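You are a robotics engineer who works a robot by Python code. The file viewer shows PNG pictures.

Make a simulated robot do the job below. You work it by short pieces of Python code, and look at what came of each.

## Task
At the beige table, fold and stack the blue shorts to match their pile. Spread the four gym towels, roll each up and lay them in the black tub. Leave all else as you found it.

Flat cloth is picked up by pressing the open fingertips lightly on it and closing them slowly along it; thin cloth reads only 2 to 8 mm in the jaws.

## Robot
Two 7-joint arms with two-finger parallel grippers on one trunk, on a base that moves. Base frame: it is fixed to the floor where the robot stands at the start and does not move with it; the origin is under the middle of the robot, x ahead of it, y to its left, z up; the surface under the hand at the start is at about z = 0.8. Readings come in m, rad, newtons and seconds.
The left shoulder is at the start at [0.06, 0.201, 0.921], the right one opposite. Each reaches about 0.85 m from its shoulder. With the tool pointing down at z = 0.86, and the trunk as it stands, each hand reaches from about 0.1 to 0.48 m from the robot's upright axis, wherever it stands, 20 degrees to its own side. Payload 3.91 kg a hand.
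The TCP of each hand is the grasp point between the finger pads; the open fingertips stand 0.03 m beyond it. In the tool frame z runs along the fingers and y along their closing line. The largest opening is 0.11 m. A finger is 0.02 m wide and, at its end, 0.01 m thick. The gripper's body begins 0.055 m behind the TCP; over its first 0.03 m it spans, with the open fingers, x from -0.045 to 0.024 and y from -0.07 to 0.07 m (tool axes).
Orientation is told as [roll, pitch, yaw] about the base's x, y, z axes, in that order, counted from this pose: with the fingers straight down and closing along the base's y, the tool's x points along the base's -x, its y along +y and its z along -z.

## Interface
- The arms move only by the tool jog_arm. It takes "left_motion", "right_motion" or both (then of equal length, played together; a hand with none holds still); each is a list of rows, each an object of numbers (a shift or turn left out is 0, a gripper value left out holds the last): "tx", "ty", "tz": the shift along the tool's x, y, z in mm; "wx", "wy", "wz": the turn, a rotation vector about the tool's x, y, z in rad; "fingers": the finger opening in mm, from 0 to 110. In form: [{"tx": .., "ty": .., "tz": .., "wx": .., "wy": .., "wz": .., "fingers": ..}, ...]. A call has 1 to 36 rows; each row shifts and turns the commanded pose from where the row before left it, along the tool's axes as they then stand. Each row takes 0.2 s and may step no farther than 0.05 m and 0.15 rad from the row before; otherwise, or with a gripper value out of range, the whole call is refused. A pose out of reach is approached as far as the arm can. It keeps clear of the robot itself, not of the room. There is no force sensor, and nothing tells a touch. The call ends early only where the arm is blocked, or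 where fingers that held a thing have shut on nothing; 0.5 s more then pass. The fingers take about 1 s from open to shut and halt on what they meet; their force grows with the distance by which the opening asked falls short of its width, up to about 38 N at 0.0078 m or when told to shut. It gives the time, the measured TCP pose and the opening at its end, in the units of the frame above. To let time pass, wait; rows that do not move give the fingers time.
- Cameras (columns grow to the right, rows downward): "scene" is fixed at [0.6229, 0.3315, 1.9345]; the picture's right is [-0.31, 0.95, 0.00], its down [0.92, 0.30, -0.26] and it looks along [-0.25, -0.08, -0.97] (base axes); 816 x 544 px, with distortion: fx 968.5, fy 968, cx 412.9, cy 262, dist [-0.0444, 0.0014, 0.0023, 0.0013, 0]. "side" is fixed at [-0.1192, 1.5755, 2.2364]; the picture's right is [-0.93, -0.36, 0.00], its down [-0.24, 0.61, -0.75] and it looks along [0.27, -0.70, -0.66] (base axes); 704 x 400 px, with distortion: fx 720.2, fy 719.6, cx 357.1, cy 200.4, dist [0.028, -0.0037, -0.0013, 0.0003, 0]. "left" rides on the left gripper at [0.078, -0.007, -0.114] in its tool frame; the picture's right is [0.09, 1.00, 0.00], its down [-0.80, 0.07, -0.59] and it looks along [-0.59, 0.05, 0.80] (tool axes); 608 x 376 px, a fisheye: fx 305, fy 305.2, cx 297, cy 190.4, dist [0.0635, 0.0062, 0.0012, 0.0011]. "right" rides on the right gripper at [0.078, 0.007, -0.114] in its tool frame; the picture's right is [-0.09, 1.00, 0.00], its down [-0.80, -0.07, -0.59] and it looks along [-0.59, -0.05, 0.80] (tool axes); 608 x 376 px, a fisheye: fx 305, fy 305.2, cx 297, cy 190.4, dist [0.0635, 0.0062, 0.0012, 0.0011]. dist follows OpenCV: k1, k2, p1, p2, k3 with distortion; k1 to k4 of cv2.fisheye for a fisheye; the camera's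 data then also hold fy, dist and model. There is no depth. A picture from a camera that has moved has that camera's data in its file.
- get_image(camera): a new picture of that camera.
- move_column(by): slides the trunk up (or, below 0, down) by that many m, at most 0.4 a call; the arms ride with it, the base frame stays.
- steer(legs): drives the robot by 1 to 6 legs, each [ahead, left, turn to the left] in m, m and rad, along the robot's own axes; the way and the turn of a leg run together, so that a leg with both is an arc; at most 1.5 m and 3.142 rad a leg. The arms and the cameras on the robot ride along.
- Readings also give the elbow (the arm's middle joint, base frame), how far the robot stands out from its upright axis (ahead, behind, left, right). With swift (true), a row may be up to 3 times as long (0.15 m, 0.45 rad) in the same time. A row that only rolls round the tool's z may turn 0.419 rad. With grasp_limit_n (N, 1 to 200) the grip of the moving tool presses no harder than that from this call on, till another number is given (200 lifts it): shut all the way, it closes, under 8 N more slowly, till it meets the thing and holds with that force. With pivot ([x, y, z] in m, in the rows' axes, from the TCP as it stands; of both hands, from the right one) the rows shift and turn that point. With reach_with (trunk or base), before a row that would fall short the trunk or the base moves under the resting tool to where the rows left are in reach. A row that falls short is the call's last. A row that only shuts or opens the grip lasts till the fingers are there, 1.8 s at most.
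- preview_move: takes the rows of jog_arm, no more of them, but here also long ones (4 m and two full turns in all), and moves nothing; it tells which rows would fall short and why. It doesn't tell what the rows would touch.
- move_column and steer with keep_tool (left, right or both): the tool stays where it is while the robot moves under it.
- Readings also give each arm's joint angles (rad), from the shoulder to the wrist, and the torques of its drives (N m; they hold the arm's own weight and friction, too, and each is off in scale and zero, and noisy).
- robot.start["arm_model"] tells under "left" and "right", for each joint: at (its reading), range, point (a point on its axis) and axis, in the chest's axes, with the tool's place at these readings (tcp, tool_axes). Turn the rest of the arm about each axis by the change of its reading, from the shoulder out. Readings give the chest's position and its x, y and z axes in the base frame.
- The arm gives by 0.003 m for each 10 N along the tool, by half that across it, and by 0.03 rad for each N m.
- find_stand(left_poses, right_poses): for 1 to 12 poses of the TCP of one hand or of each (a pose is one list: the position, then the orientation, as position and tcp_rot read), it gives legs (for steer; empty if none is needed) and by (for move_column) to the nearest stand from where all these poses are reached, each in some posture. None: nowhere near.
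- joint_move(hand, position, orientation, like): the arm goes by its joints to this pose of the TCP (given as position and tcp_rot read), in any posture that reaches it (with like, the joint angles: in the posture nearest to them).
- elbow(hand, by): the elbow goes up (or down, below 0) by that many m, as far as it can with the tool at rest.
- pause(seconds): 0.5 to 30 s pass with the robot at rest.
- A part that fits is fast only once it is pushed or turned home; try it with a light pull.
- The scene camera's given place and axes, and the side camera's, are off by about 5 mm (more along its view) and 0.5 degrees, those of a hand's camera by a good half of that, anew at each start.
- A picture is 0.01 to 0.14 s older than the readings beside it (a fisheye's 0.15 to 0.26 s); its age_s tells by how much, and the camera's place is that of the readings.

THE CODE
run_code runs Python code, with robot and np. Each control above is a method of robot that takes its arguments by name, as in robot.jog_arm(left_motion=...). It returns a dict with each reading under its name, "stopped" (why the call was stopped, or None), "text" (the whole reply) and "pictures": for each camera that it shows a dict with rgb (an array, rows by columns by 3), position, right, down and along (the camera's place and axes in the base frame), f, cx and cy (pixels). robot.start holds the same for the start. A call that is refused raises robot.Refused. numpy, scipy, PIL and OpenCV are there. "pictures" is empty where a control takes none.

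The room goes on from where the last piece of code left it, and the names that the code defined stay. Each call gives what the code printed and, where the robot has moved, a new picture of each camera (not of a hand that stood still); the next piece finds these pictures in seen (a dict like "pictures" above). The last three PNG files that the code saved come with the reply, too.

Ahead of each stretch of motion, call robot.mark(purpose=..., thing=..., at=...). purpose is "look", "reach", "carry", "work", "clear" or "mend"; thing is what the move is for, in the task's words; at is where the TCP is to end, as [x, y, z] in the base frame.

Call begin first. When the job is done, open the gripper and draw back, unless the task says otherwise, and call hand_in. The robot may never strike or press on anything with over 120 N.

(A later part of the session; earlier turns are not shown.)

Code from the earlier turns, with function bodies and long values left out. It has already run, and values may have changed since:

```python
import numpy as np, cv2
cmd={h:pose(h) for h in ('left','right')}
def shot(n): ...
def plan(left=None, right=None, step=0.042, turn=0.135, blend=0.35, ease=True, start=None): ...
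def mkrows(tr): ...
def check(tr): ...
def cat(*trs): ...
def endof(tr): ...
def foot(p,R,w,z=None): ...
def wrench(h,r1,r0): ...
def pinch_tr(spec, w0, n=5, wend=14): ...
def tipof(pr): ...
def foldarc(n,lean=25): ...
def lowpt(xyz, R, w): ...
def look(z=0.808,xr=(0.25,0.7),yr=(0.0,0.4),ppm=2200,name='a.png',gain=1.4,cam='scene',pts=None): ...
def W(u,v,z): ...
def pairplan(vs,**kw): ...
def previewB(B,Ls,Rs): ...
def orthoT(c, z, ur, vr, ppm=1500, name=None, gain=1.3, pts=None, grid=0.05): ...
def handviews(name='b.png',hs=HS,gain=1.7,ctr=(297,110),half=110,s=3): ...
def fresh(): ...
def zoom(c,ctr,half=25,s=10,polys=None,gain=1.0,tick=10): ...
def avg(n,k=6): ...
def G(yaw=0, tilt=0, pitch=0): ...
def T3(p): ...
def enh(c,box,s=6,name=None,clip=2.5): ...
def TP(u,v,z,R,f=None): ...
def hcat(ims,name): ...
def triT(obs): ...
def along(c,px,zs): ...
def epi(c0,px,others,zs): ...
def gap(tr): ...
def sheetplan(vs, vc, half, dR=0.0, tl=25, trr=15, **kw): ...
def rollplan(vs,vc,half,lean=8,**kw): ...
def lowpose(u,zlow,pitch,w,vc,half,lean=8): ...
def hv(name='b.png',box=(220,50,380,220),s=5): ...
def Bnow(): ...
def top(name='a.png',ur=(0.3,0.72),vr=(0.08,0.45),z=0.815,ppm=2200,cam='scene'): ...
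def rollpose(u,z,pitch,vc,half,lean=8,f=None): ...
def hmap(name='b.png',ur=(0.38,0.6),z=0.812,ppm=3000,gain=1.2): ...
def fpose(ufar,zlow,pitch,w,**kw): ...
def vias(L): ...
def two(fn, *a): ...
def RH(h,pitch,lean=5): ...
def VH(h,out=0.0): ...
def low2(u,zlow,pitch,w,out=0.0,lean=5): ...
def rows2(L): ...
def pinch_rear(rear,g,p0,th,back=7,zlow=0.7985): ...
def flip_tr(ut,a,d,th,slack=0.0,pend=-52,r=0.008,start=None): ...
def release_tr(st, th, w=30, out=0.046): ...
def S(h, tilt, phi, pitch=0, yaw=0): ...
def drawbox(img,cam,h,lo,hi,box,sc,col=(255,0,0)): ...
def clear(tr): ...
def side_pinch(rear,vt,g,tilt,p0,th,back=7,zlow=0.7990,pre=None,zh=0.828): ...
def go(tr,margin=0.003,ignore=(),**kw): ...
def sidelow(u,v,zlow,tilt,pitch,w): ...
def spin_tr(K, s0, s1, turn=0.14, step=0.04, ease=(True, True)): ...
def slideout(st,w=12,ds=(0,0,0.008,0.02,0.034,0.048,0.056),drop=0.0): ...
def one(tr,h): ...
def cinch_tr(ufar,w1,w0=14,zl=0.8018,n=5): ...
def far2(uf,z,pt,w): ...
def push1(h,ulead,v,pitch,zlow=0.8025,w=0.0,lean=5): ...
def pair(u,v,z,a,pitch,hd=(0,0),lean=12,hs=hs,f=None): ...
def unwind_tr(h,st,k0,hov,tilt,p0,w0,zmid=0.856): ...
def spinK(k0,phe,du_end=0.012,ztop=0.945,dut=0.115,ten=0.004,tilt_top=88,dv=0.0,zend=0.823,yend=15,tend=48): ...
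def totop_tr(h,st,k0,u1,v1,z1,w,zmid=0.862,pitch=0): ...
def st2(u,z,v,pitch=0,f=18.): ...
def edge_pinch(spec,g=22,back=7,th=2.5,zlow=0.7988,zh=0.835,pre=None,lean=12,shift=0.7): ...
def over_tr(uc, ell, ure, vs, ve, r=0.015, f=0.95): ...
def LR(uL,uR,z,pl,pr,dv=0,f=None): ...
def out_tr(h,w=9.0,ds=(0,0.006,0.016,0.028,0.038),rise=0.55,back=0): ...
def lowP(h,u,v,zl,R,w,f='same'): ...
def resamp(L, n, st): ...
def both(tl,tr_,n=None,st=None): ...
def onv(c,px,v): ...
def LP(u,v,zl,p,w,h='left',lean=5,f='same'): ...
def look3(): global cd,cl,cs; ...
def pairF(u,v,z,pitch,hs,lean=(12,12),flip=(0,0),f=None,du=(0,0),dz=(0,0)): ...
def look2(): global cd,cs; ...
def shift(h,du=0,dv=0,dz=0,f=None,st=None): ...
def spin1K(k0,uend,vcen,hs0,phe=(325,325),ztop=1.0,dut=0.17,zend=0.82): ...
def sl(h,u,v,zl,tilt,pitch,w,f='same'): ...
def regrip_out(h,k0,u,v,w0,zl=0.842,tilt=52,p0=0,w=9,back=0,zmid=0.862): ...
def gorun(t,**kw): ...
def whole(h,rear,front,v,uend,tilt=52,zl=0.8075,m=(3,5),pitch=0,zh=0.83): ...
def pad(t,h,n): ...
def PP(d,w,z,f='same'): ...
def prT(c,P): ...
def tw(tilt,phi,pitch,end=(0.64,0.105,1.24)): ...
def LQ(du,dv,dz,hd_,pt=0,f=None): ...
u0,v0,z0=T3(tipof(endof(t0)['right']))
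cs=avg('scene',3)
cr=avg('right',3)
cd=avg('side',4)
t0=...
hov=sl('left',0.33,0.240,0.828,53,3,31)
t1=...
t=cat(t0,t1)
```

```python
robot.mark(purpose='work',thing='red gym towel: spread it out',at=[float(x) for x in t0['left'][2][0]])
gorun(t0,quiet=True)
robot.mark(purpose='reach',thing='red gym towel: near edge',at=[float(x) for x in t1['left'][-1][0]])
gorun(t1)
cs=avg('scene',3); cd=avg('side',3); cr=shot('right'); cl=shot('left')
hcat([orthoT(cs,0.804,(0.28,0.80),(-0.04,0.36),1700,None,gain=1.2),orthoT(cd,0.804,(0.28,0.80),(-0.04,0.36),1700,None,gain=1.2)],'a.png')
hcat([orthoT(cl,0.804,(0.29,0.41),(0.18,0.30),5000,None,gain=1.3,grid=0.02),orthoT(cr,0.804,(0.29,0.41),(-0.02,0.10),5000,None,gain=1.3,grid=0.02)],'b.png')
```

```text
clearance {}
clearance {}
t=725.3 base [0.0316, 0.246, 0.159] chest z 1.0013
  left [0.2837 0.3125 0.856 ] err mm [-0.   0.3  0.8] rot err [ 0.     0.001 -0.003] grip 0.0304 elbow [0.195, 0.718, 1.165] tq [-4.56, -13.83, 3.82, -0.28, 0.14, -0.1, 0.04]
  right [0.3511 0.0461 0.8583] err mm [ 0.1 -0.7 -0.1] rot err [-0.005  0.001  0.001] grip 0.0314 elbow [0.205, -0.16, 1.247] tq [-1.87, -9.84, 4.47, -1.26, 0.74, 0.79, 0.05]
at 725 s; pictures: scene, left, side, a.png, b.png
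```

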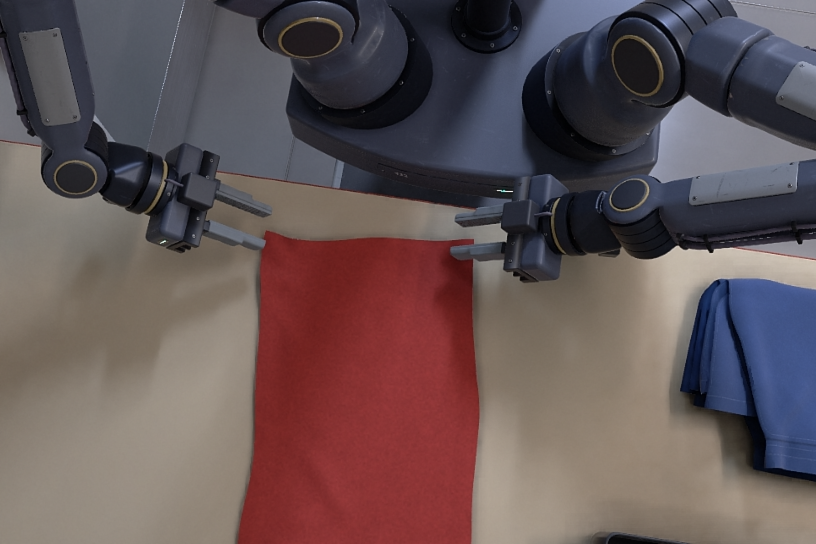

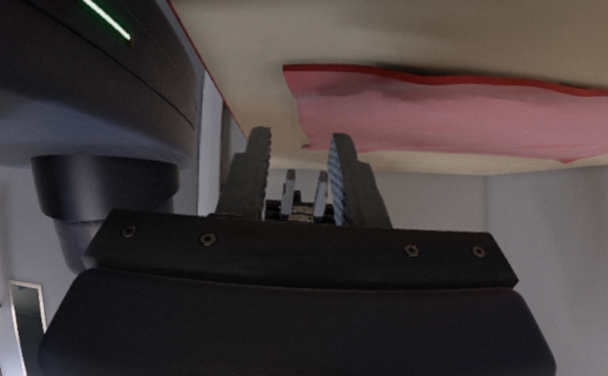

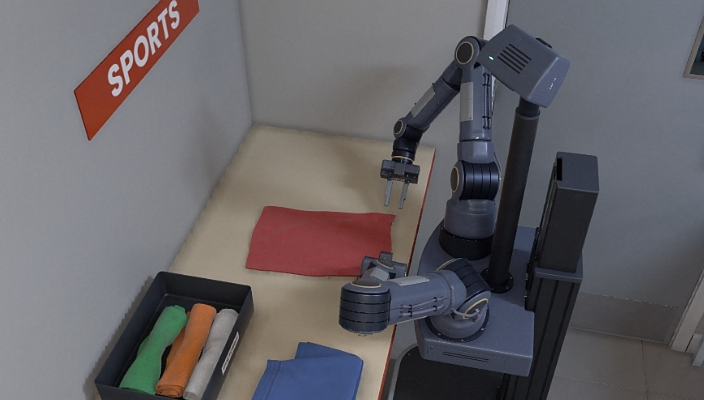

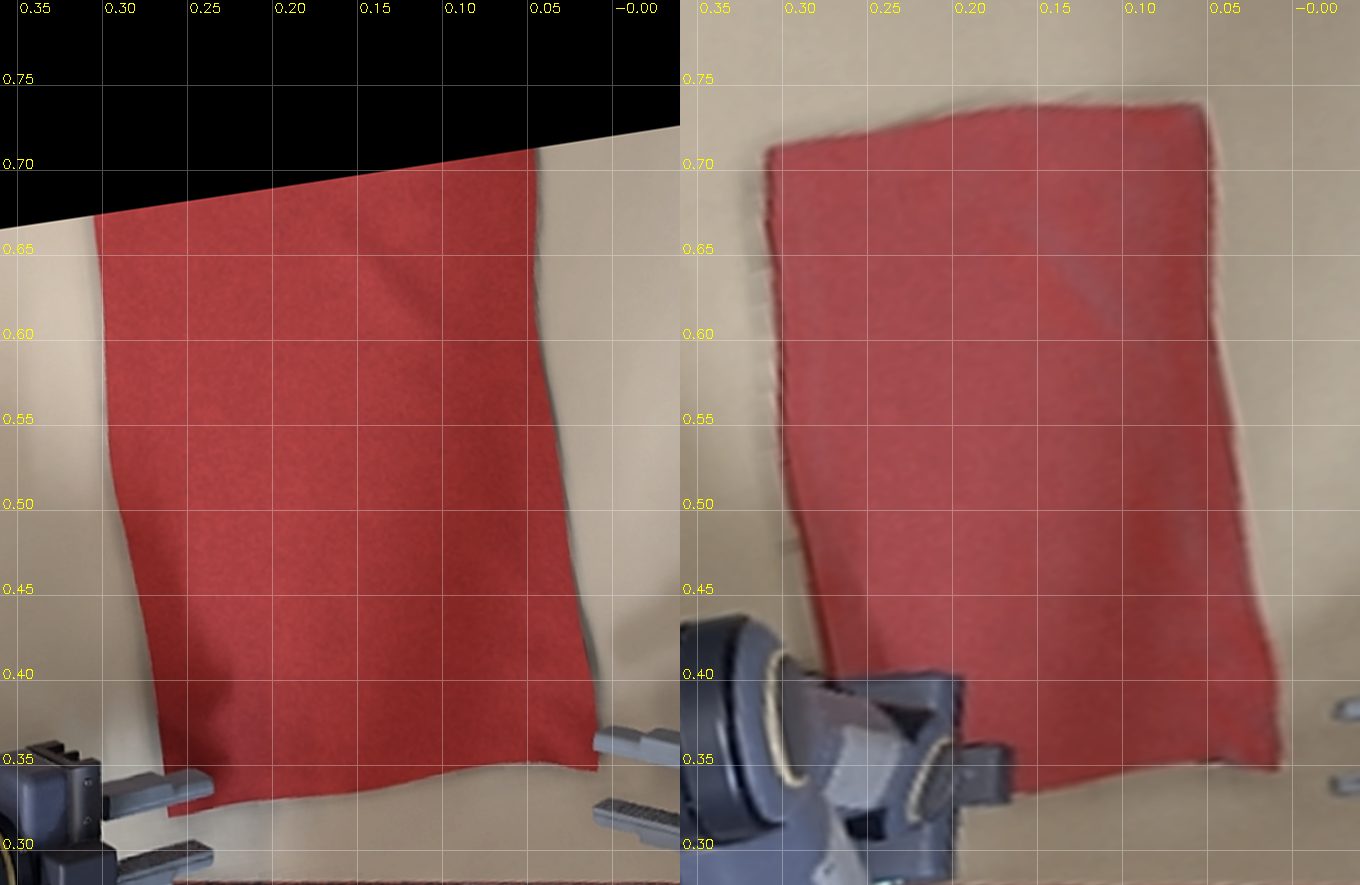

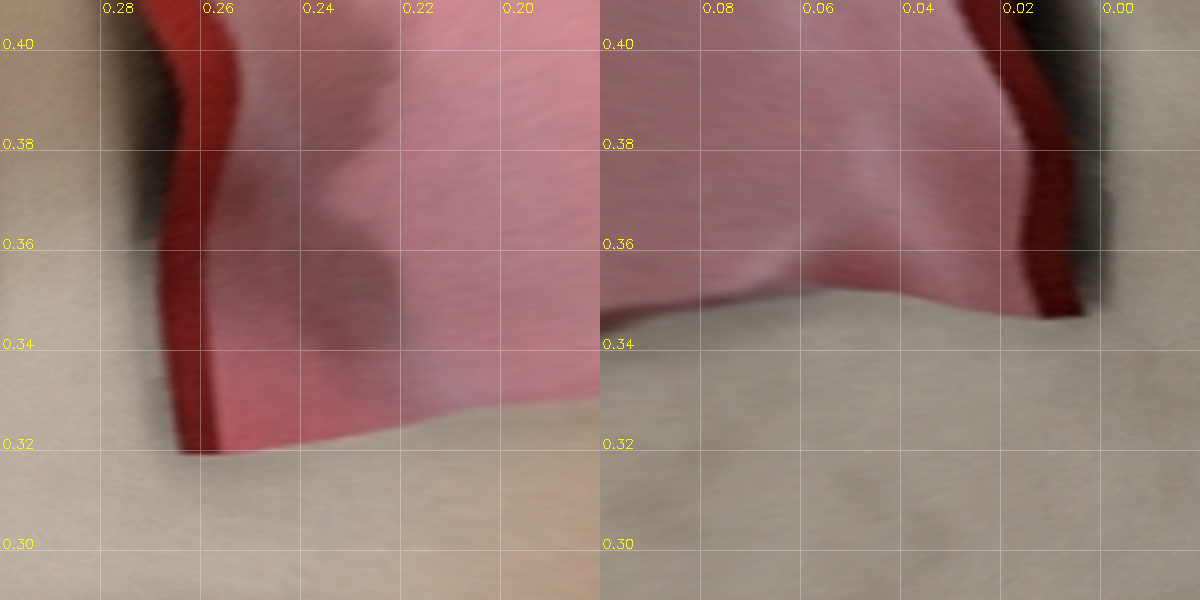

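```python
a,b,ue=side_pinch([0.3215,0.349],[0.239,0.033],26,53,3,3,back=6,zlow=0.799,zh=0.815)
st0=dict(cmd); cmd.update(endof(b))
for uend in (0.385,0.40):
    K=spin1K([(53,3,0)]*2,uend,0.168,0.104+0.004,phe=(330,330)); ts=spin_tr(K,0,5,turn=0.175)
    st1=dict(cmd); cmd.update(st0)
    T=cat(a,b,ts); print(uend,len(T['left']),check(T),clear(T)); cmd.update(st1)
cmd.update(st0)
print(gap(ts).round(3))
```

```text
0.385 44 every row is in reach {('left', 'table'): (0.017, 1), ('right', 'table'): (0.017, 1)}
0.4 44 every row is in reach {('left', 'table'): (0.017, 1), ('right', 'table'): (0.017, 1)}
[0.209 0.211 0.212 0.213 0.214 0.214 0.215 0.216 0.216 0.216 0.216 0.216
 0.216 0.216 0.216 0.216 0.216 0.216 0.216 0.216 0.216 0.216 0.216 0.216
 0.216 0.216 0.216 0.216 0.216 0.216 0.216 0.216 0.216 0.216 0.215 0.214]
at 725 s; pictures: scene, side
```

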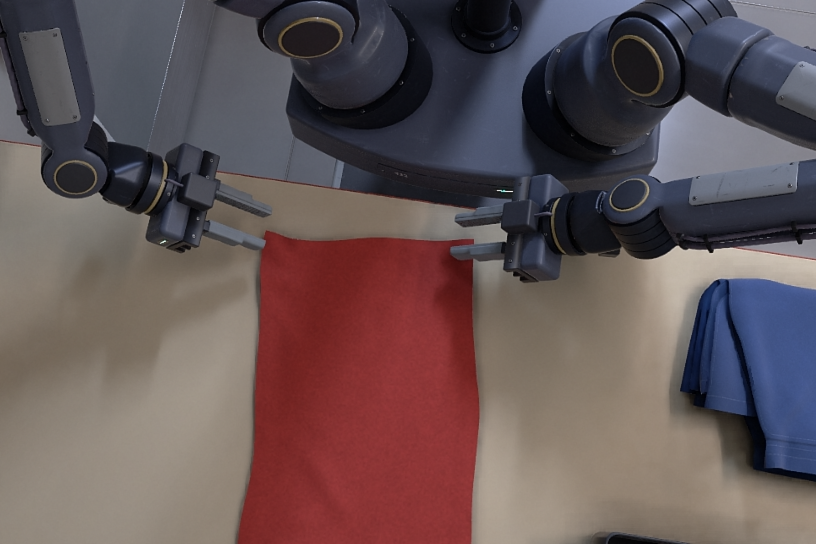

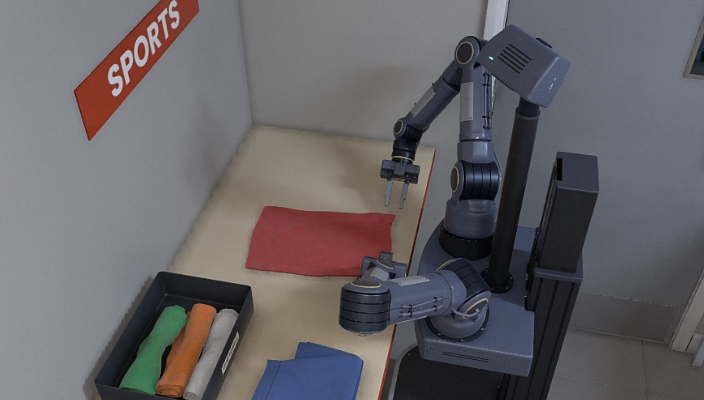

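```python
robot.mark(purpose='reach',thing='red gym towel: near edge',at=[float(x) for x in a['left'][-1][0]])
go(a,quiet=True); gorun(b)
hv('b.png'); cs=top('a.png',ur=(0.28,0.56),vr=(-0.04,0.34),z=0.805)
```

```text
clearance {('left', 'table'): (0.017, 1), ('right', 'table'): (0.017, 1)}
clearance {('left', 'table'): (0.018, 2), ('right', 'table'): (0.018, 2)}
t=727.5 base [0.0316, 0.246, 0.159] chest z 1.0014
  left [0.2959 0.3138 0.8287] err mm [-1.4  0.5  1.3] rot err [-0.007 -0.001 -0.008] grip 0.0048 elbow [0.217, 0.722, 1.137] tq [-4.19, -14.84, 2.43, -0.29, 0.07, -0.16, 0.06]
  right [0.3634 0.0663 0.8281] err mm [-0.8 -0.5  0.7] rot err [0.013 0.002 0.004] grip 0.0029 elbow [0.2349, -0.183, 1.211] tq [-0.9, -9.77, 2.8, -1.32, -0.27, -0.67, 0.02]
at 728 s; pictures: scene, right, left, side, b.png, a.png
```

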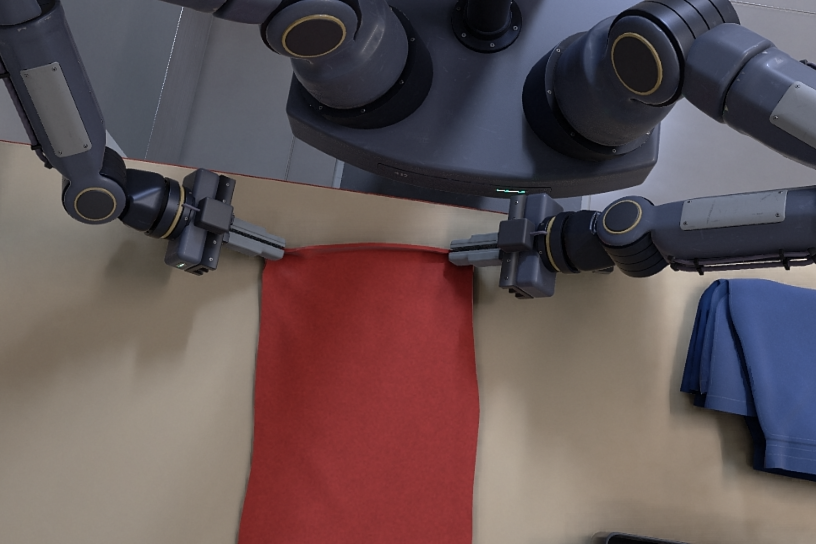

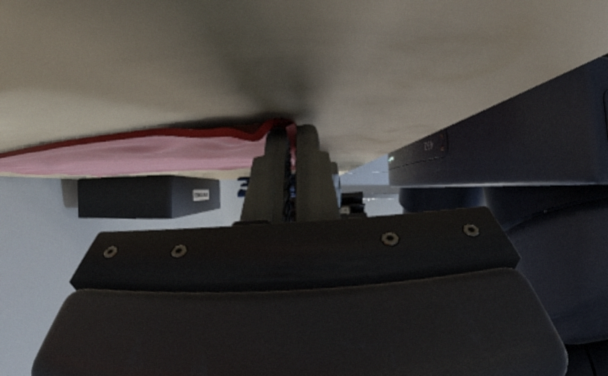

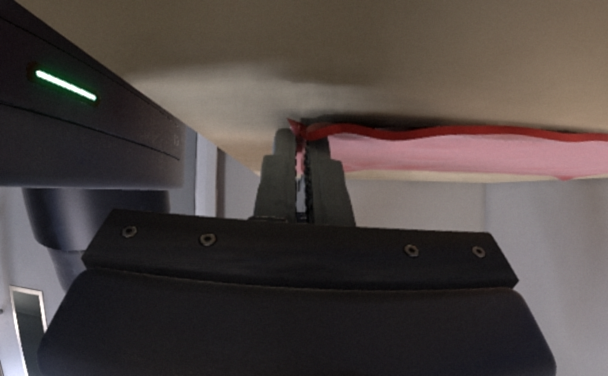

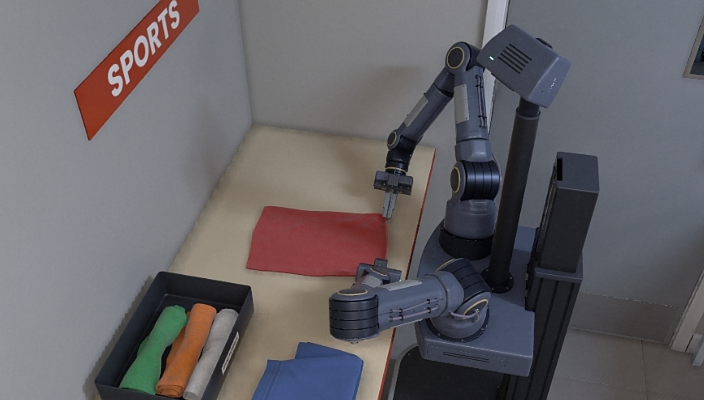

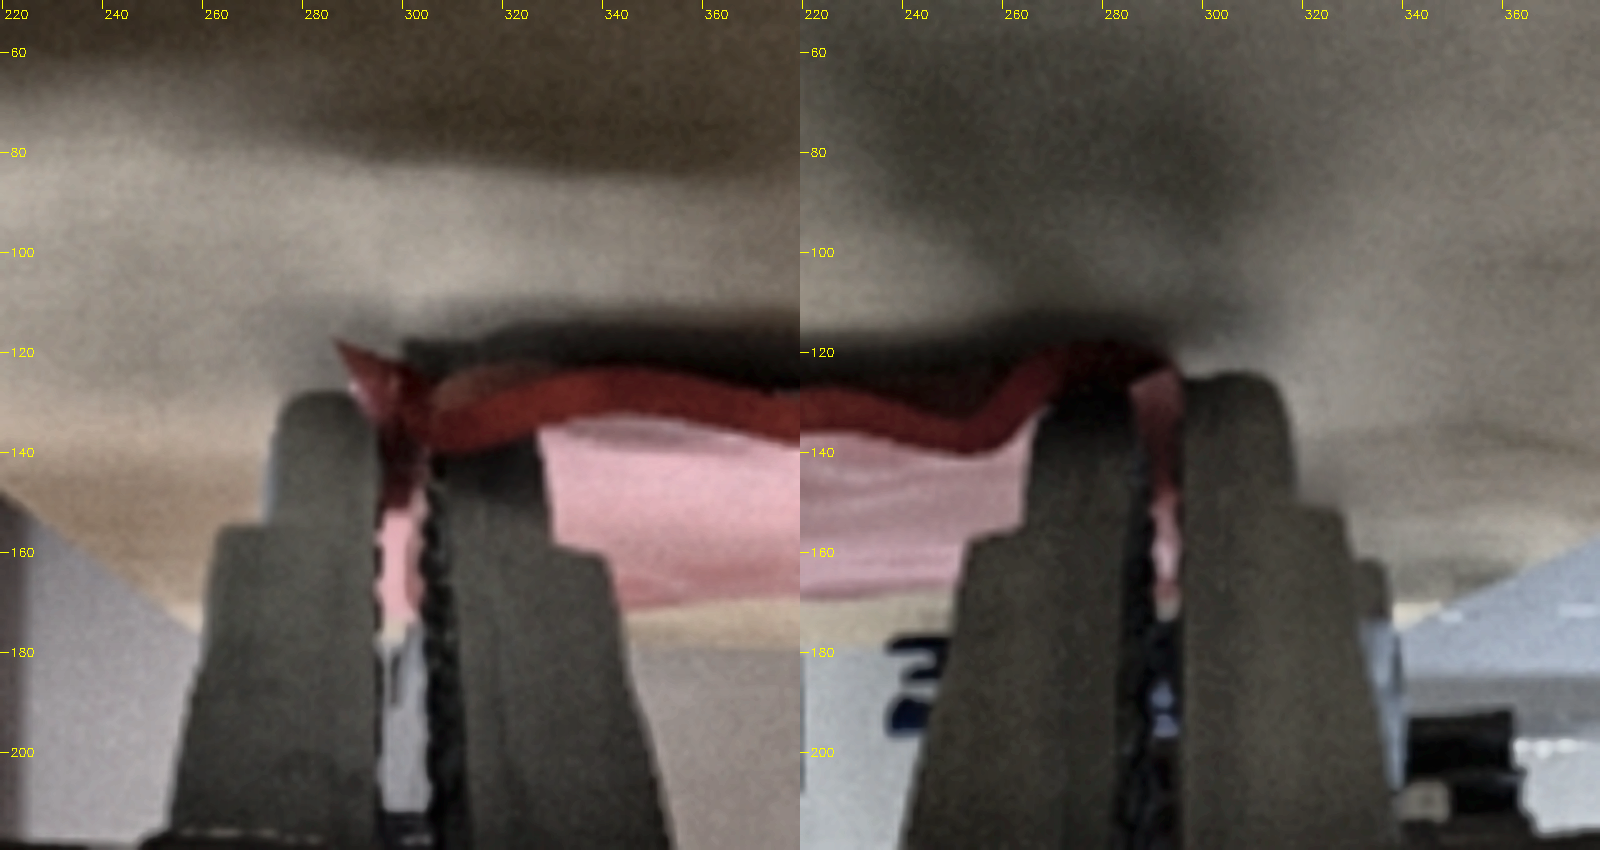

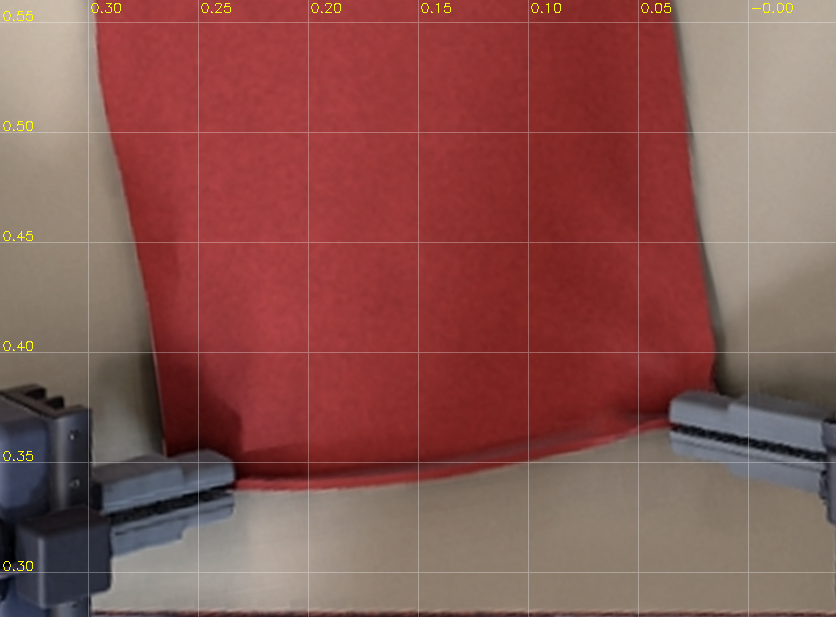

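```python
K=spin1K([(53,3,0)]*2,0.388,0.168,0.104+0.004,phe=(330,330)); ts=spin_tr(K,0,5,turn=0.175)
robot.mark(purpose='work',thing='red gym towel: roll it up',at=[float(x) for x in ts['left'][-1][0]])
gorun(ts,swift=True)
hv('b.png'); cs=top('a.png',ur=(0.30,0.72),vr=(-0.02,0.36),z=0.81)
```

```text
clearance {}
t=735.4 base [0.0316, 0.246, 0.159] chest z 1.0018
  left [0.33   0.3531 0.8409] err mm [-0.4  0.8  0.8] rot err [ 0.006 -0.002  0.001] grip 0.0011 elbow [0.203, 0.636, 1.249] tq [-3.32, -13.6, 2.45, -1.05, -0.06, 0.49, 0.1]
  right [0.3705 0.0982 0.8393] err mm [-0.1 -0.7 -0.8] rot err [-0.001  0.003  0.   ] grip 0.0025 elbow [0.274, -0.06, 1.28] tq [-1.92, -8.53, 1.34, -0.8, 0.21, 0.9, 0.18]
at 735 s; pictures: scene, right, left, side, b.png, a.png
```

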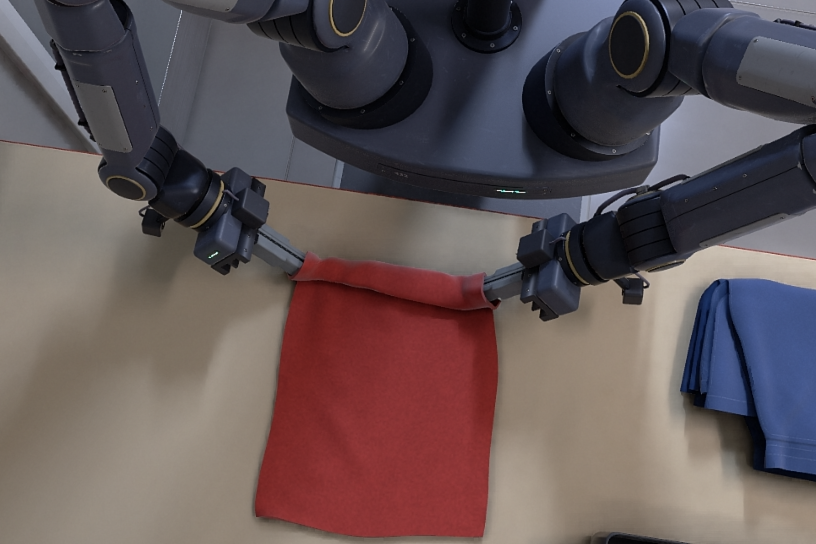

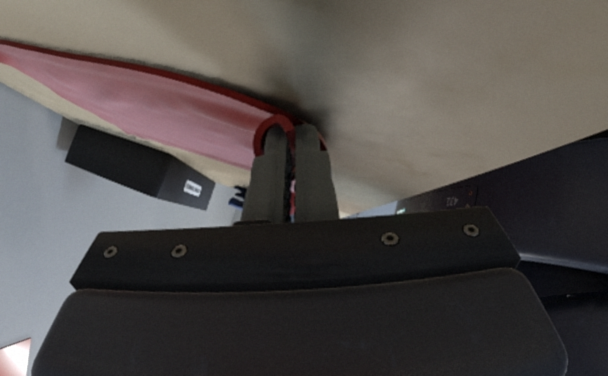

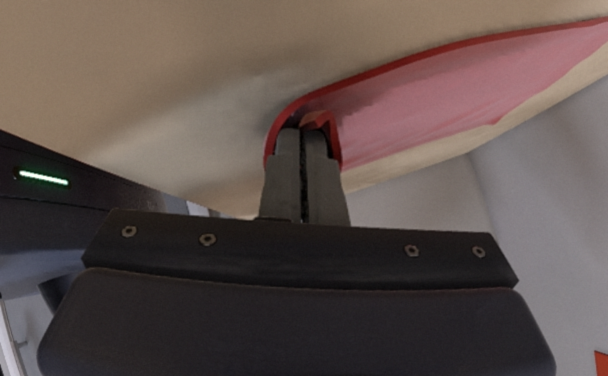

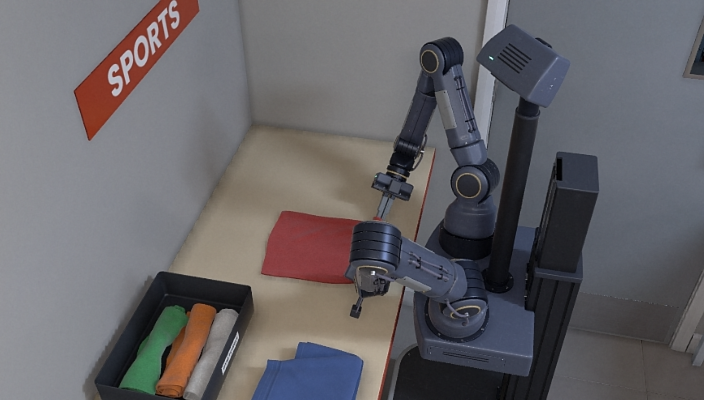

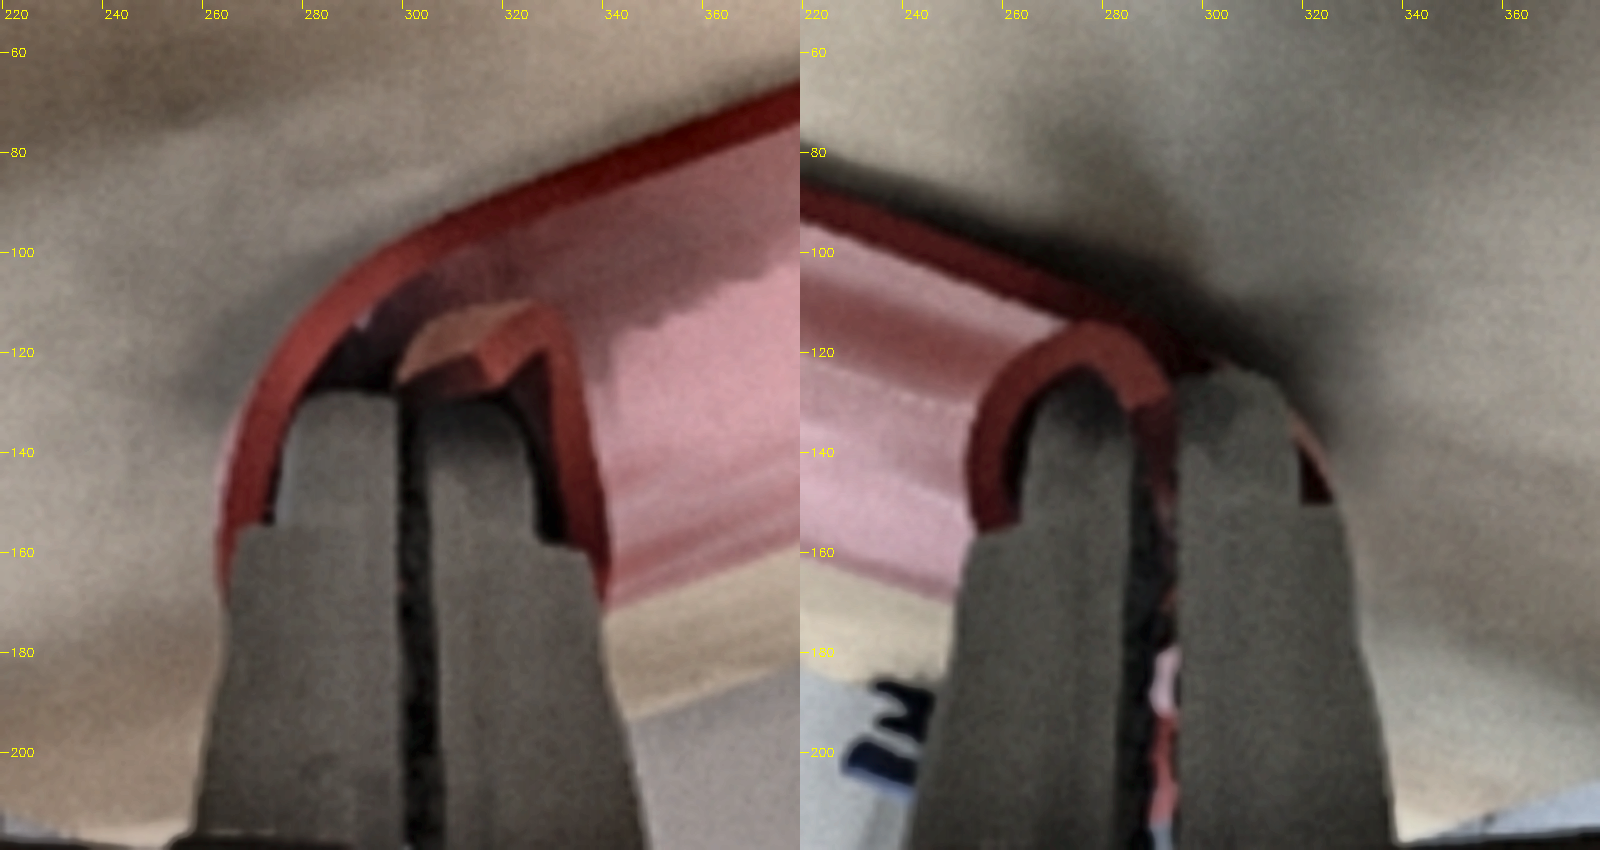

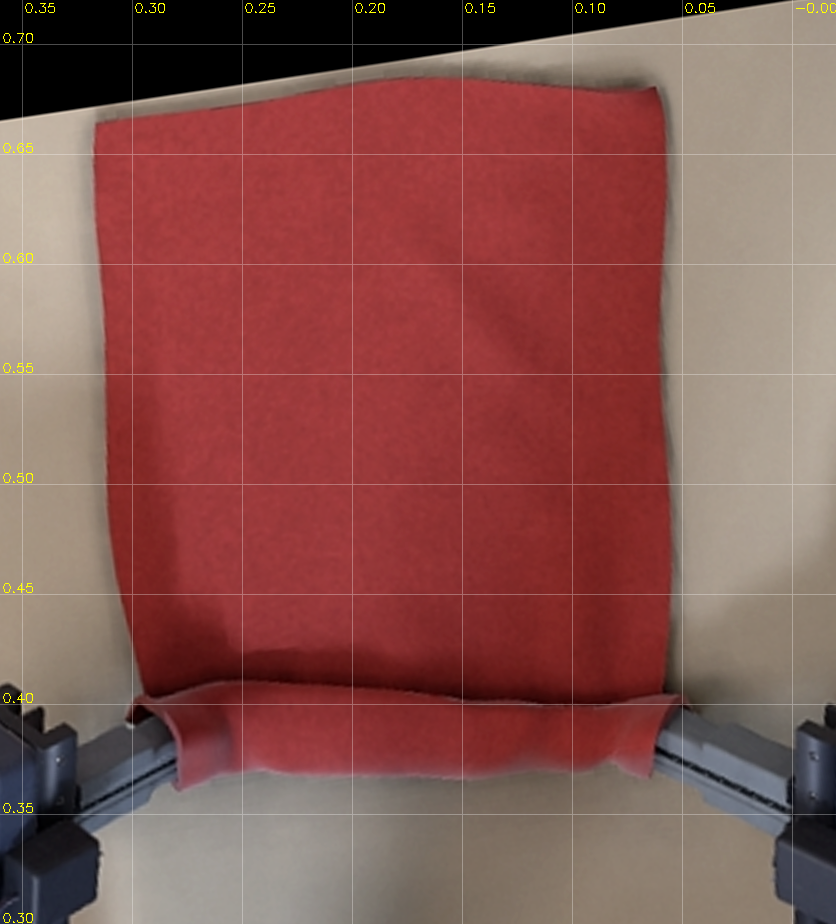

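```python
t=regrip_out('right',(330,48,0,17),0.386,0.078,60)
robot.mark(purpose='work',thing='red gym towel: roll it up',at=[float(x) for x in t['right'][-1][0]])
gorun(t,swift=True)
cs=top('a.png',ur=(0.32,0.52),vr=(0.0,0.34),z=0.815,ppm=3500); cr=shot('right'); enh(cr,(180,20,400,200),5,'b.png',clip=1.5)
```

```text
22 every row is in reach
clearance {}
t=740.9 base [0.0316, 0.246, 0.159] chest z 1.0018
  left [0.3299 0.3532 0.8409] err mm [-0.5  0.9  0.8] rot err [ 0.005  0.005 -0.002] grip 0.0011 elbow [0.203, 0.638, 1.248] tq [-4.26, -13.02, 2.51, -0.51, 0.07, 0.65, 0.09]
  right [0.3724 0.1127 0.8675] err mm [-0.3 -1.4 -0.8] rot err [0.003 0.001 0.002] grip 0.0595 elbow [0.243, -0.138, 1.25] tq [-2.55, -9.75, 4.5, -1.64, 0.85, 0.88, 0.1]
at 741 s; pictures: scene, right, side, a.png, b.png
```

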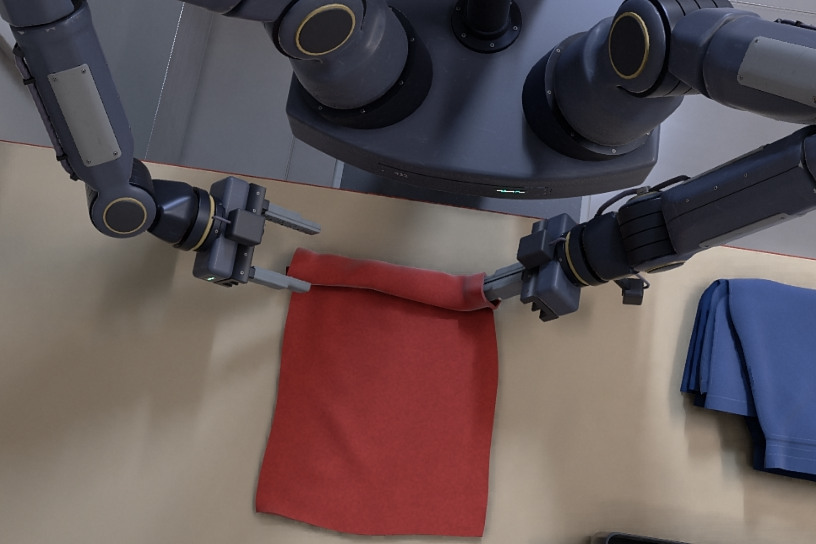

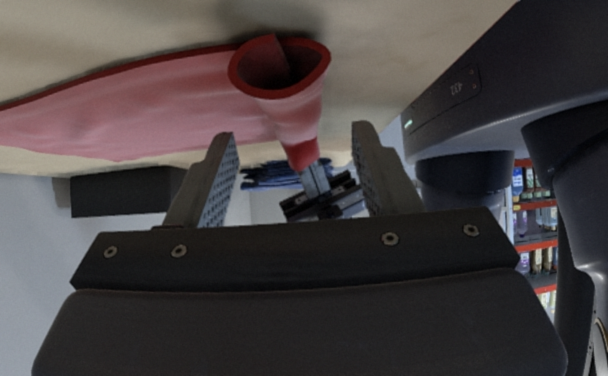

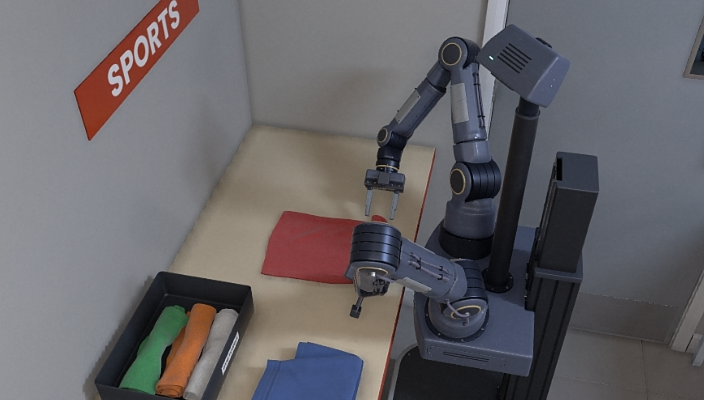

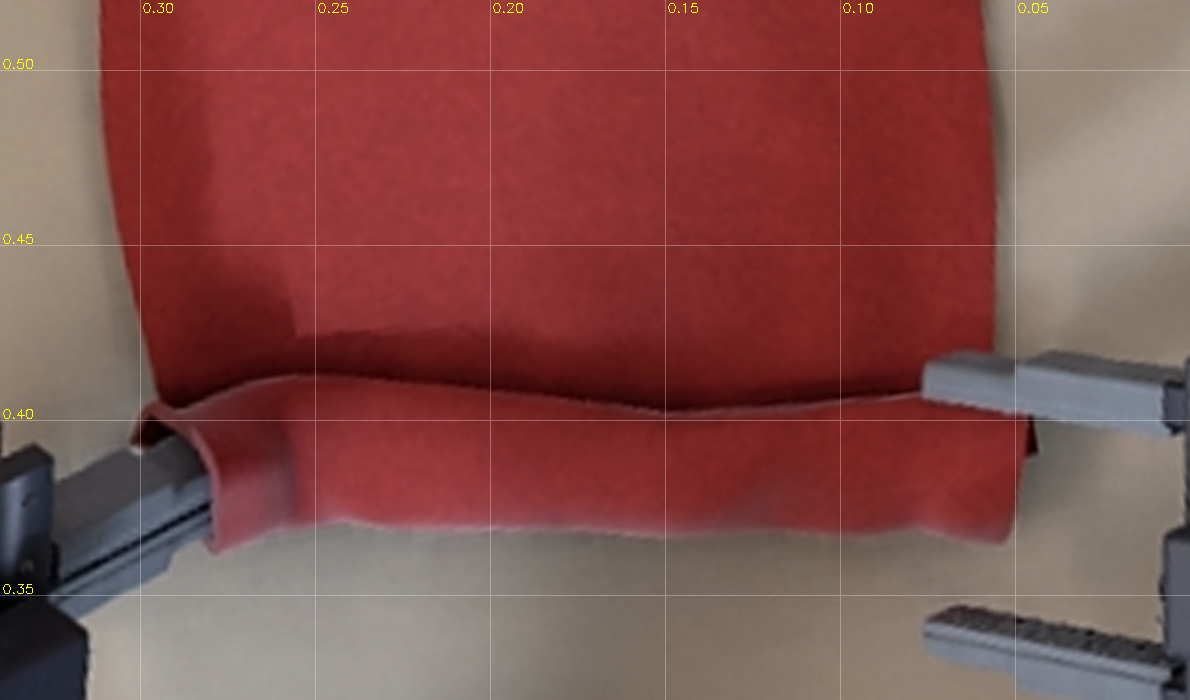

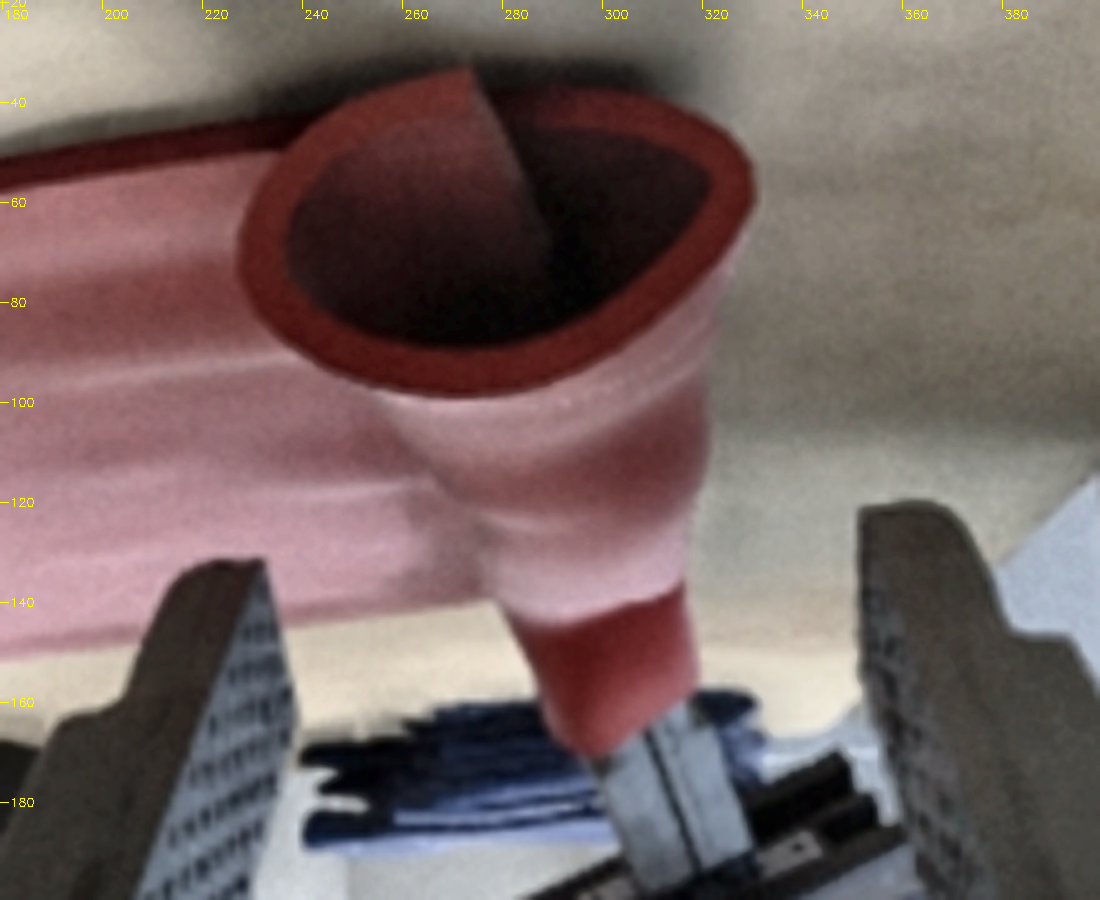

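```python
a,b=whole('right',0.365,0.409,0.075,0.384)
robot.mark(purpose='work',thing='red gym towel: roll it up',at=[float(x) for x in b['right'][-1][0]])
go(a,quiet=True); gorun(b)
t=regrip_out('left',(330,48,0,17),0.388,0.272,60)
robot.mark(purpose='work',thing='red gym towel: roll it up',at=[float(x) for x in t['left'][-1][0]])
gorun(t,swift=True)
cs=top('a.png',ur=(0.32,0.52),vr=(0.0,0.34),z=0.815,ppm=3500); cl=shot('left'); cr=shot('right'); hcat([enh(cl,(200,20,420,200),4,clip=1.5),enh(cr,(220,60,380,200),4,clip=1.5)],'b.png')
```

```text
clearance {('right', 'table'): (0.028, 2)}
clearance {('right', 'table'): (0.028, 0)}
t=743.7 base [0.0316, 0.246, 0.159] chest z 1.0018
  left [0.3299 0.3532 0.8409] err mm [-0.5  0.9  0.8] rot err [ 0.005  0.005 -0.002] grip 0.0011 elbow [0.203, 0.638, 1.248] tq [-4.14, -12.65, 2.31, -0.71, 0.03, 0.62, 0.01]
  right [0.3709 0.1098 0.8336] err mm [-0.3 -1.  -0.2] rot err [ 0.002 -0.002 -0.001] grip 0.0074 elbow [0.264, -0.155, 1.224] tq [-2.43, -10.3, 4.49, -0.67, 0.35, 0.72, 0.08]
22 every row is in reach
clearance {}
t=749.4 base [0.0316, 0.246, 0.159] chest z 1.0014
  left [0.3366 0.3532 0.869 ] err mm [-0.4  0.5  0.7] rot err [-0.    -0.002 -0.004] grip 0.0595 elbow [0.156, 0.767, 1.09] tq [-4.08, -14.89, 5.56, -0.77, 0.43, -0.3, -0.02]
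  right [0.3717 0.1097 0.8335] err mm [ 0.5 -1.1 -0.3] rot err [0.003 0.001 0.   ] grip 0.0069 elbow [0.265, -0.155, 1.223] tq [-2.54, -9.99, 4.22, -1.17, 0.36, 0.23, 0.04]
at 749 s; pictures: scene, right, left, side, a.png, b.png
```

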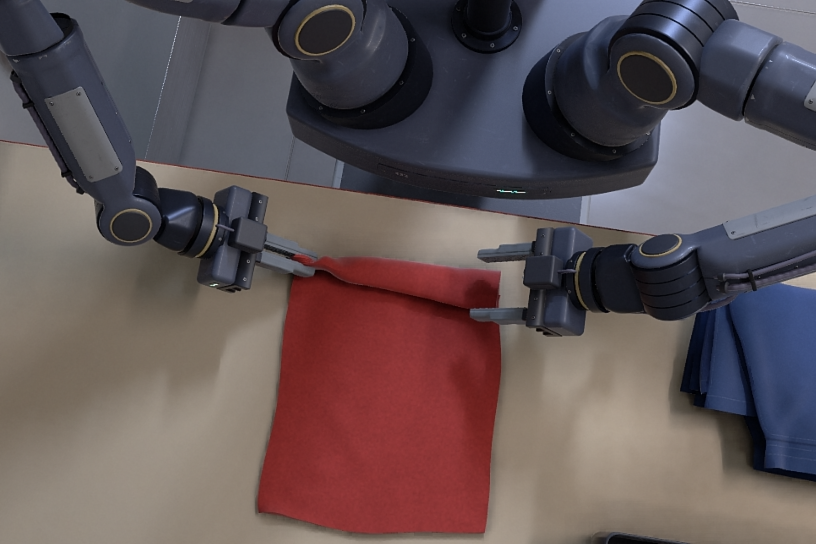

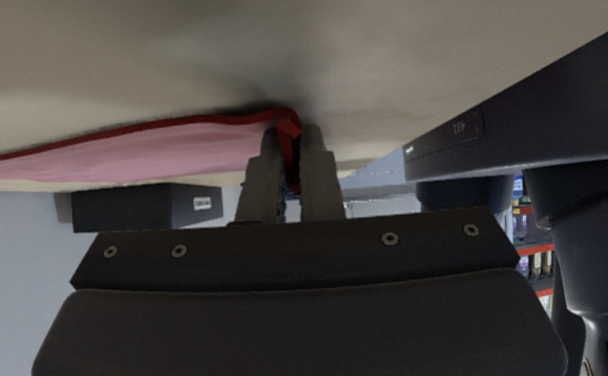

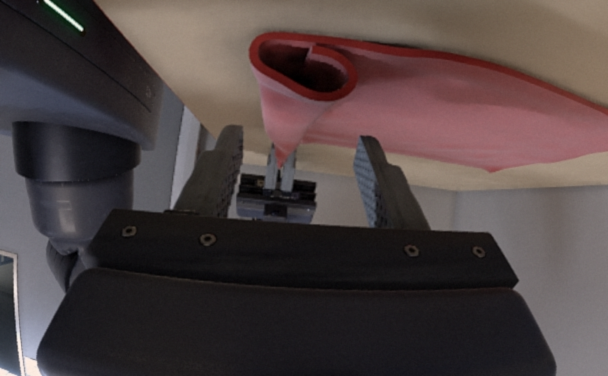

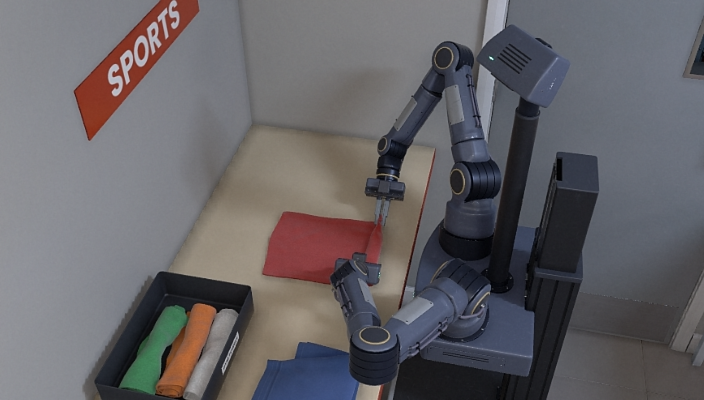

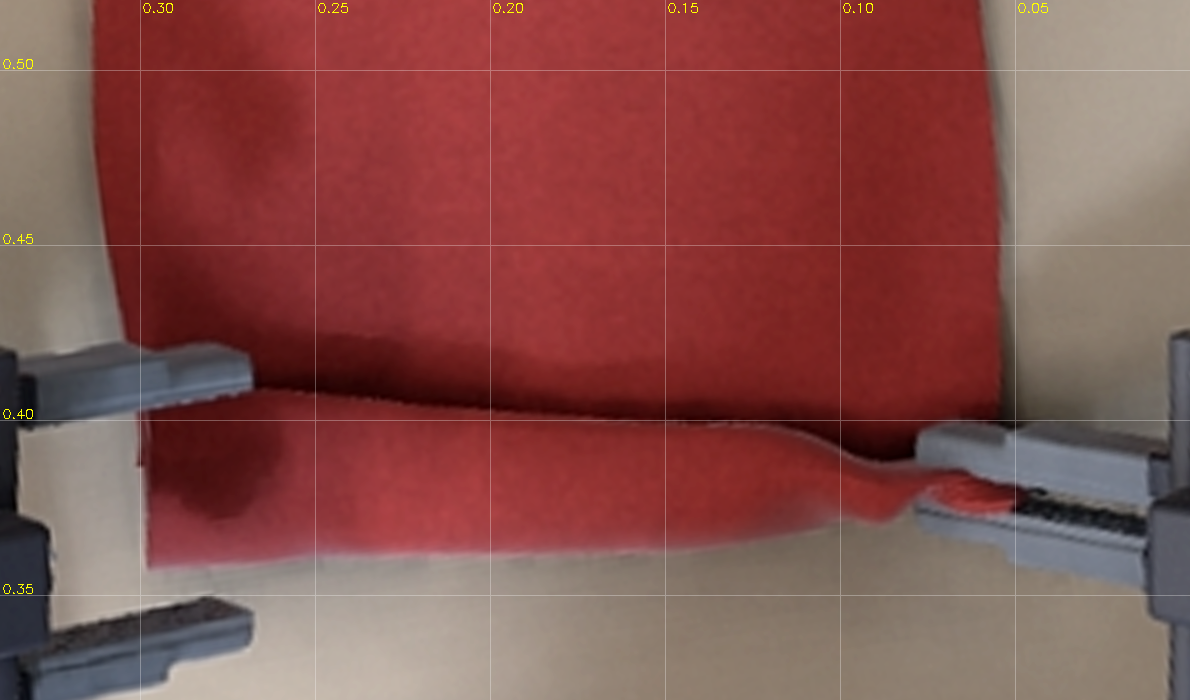

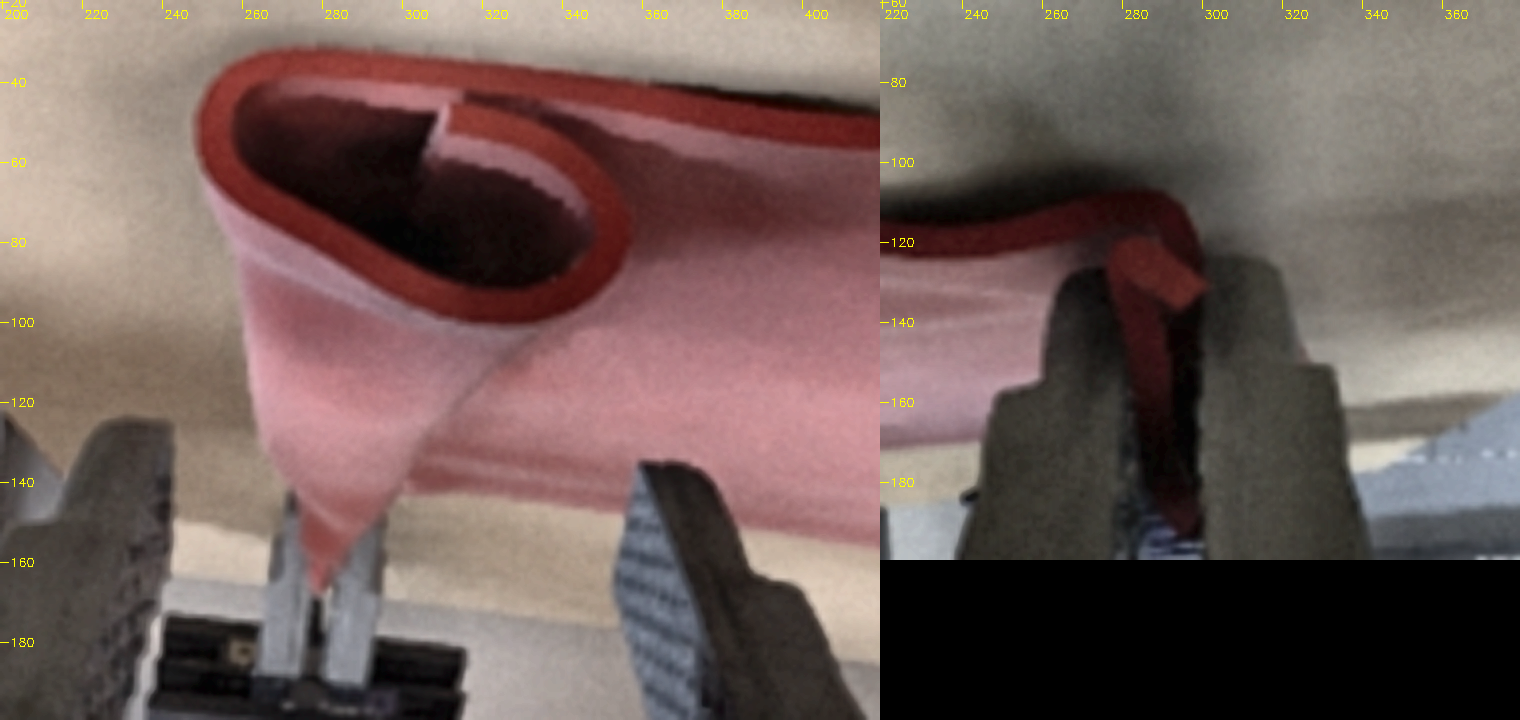

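```python
a,b=whole('left',0.358,0.409,0.275,0.381)
robot.mark(purpose='work',thing='red gym towel: roll it up',at=[float(x) for x in b['left'][-1][0]])
go(a,quiet=True); gorun(b)
hv('b.png')
K=spinK([(52,0,0)]*2,(330,330),(0.016,0.010),ztop=0.955,dut=0.12,ten=0.004,tilt_top=92,zend=0.823,yend=16,dv=0.004); ts=spin_tr(K,0,5,turn=0.18)
print(len(ts['left']),check(ts),clear(ts))
```

```text
clearance {('left', 'table'): (0.028, 2)}
clearance {('left', 'table'): (0.028, 0)}
t=752.9 base [0.0316, 0.246, 0.159] chest z 1.0015
  left [0.3294 0.3543 0.8349] err mm [-0.2 -0.3  1.1] rot err [-0.002  0.001  0.   ] grip 0.0066 elbow [0.163, 0.768, 1.076] tq [-3.11, -14.86, 4.15, -0.36, 0.17, -0.05, -0.05]
  right [0.3716 0.1098 0.8335] err mm [ 0.4 -1.  -0.3] rot err [0.003 0.001 0.   ] grip 0.0069 elbow [0.265, -0.155, 1.223] tq [-2.58, -10.05, 4.15, -1.15, 0.32, 0.31, 0.04]
35 every row is in reach {}
at 753 s; pictures: scene, left, side, b.png
```

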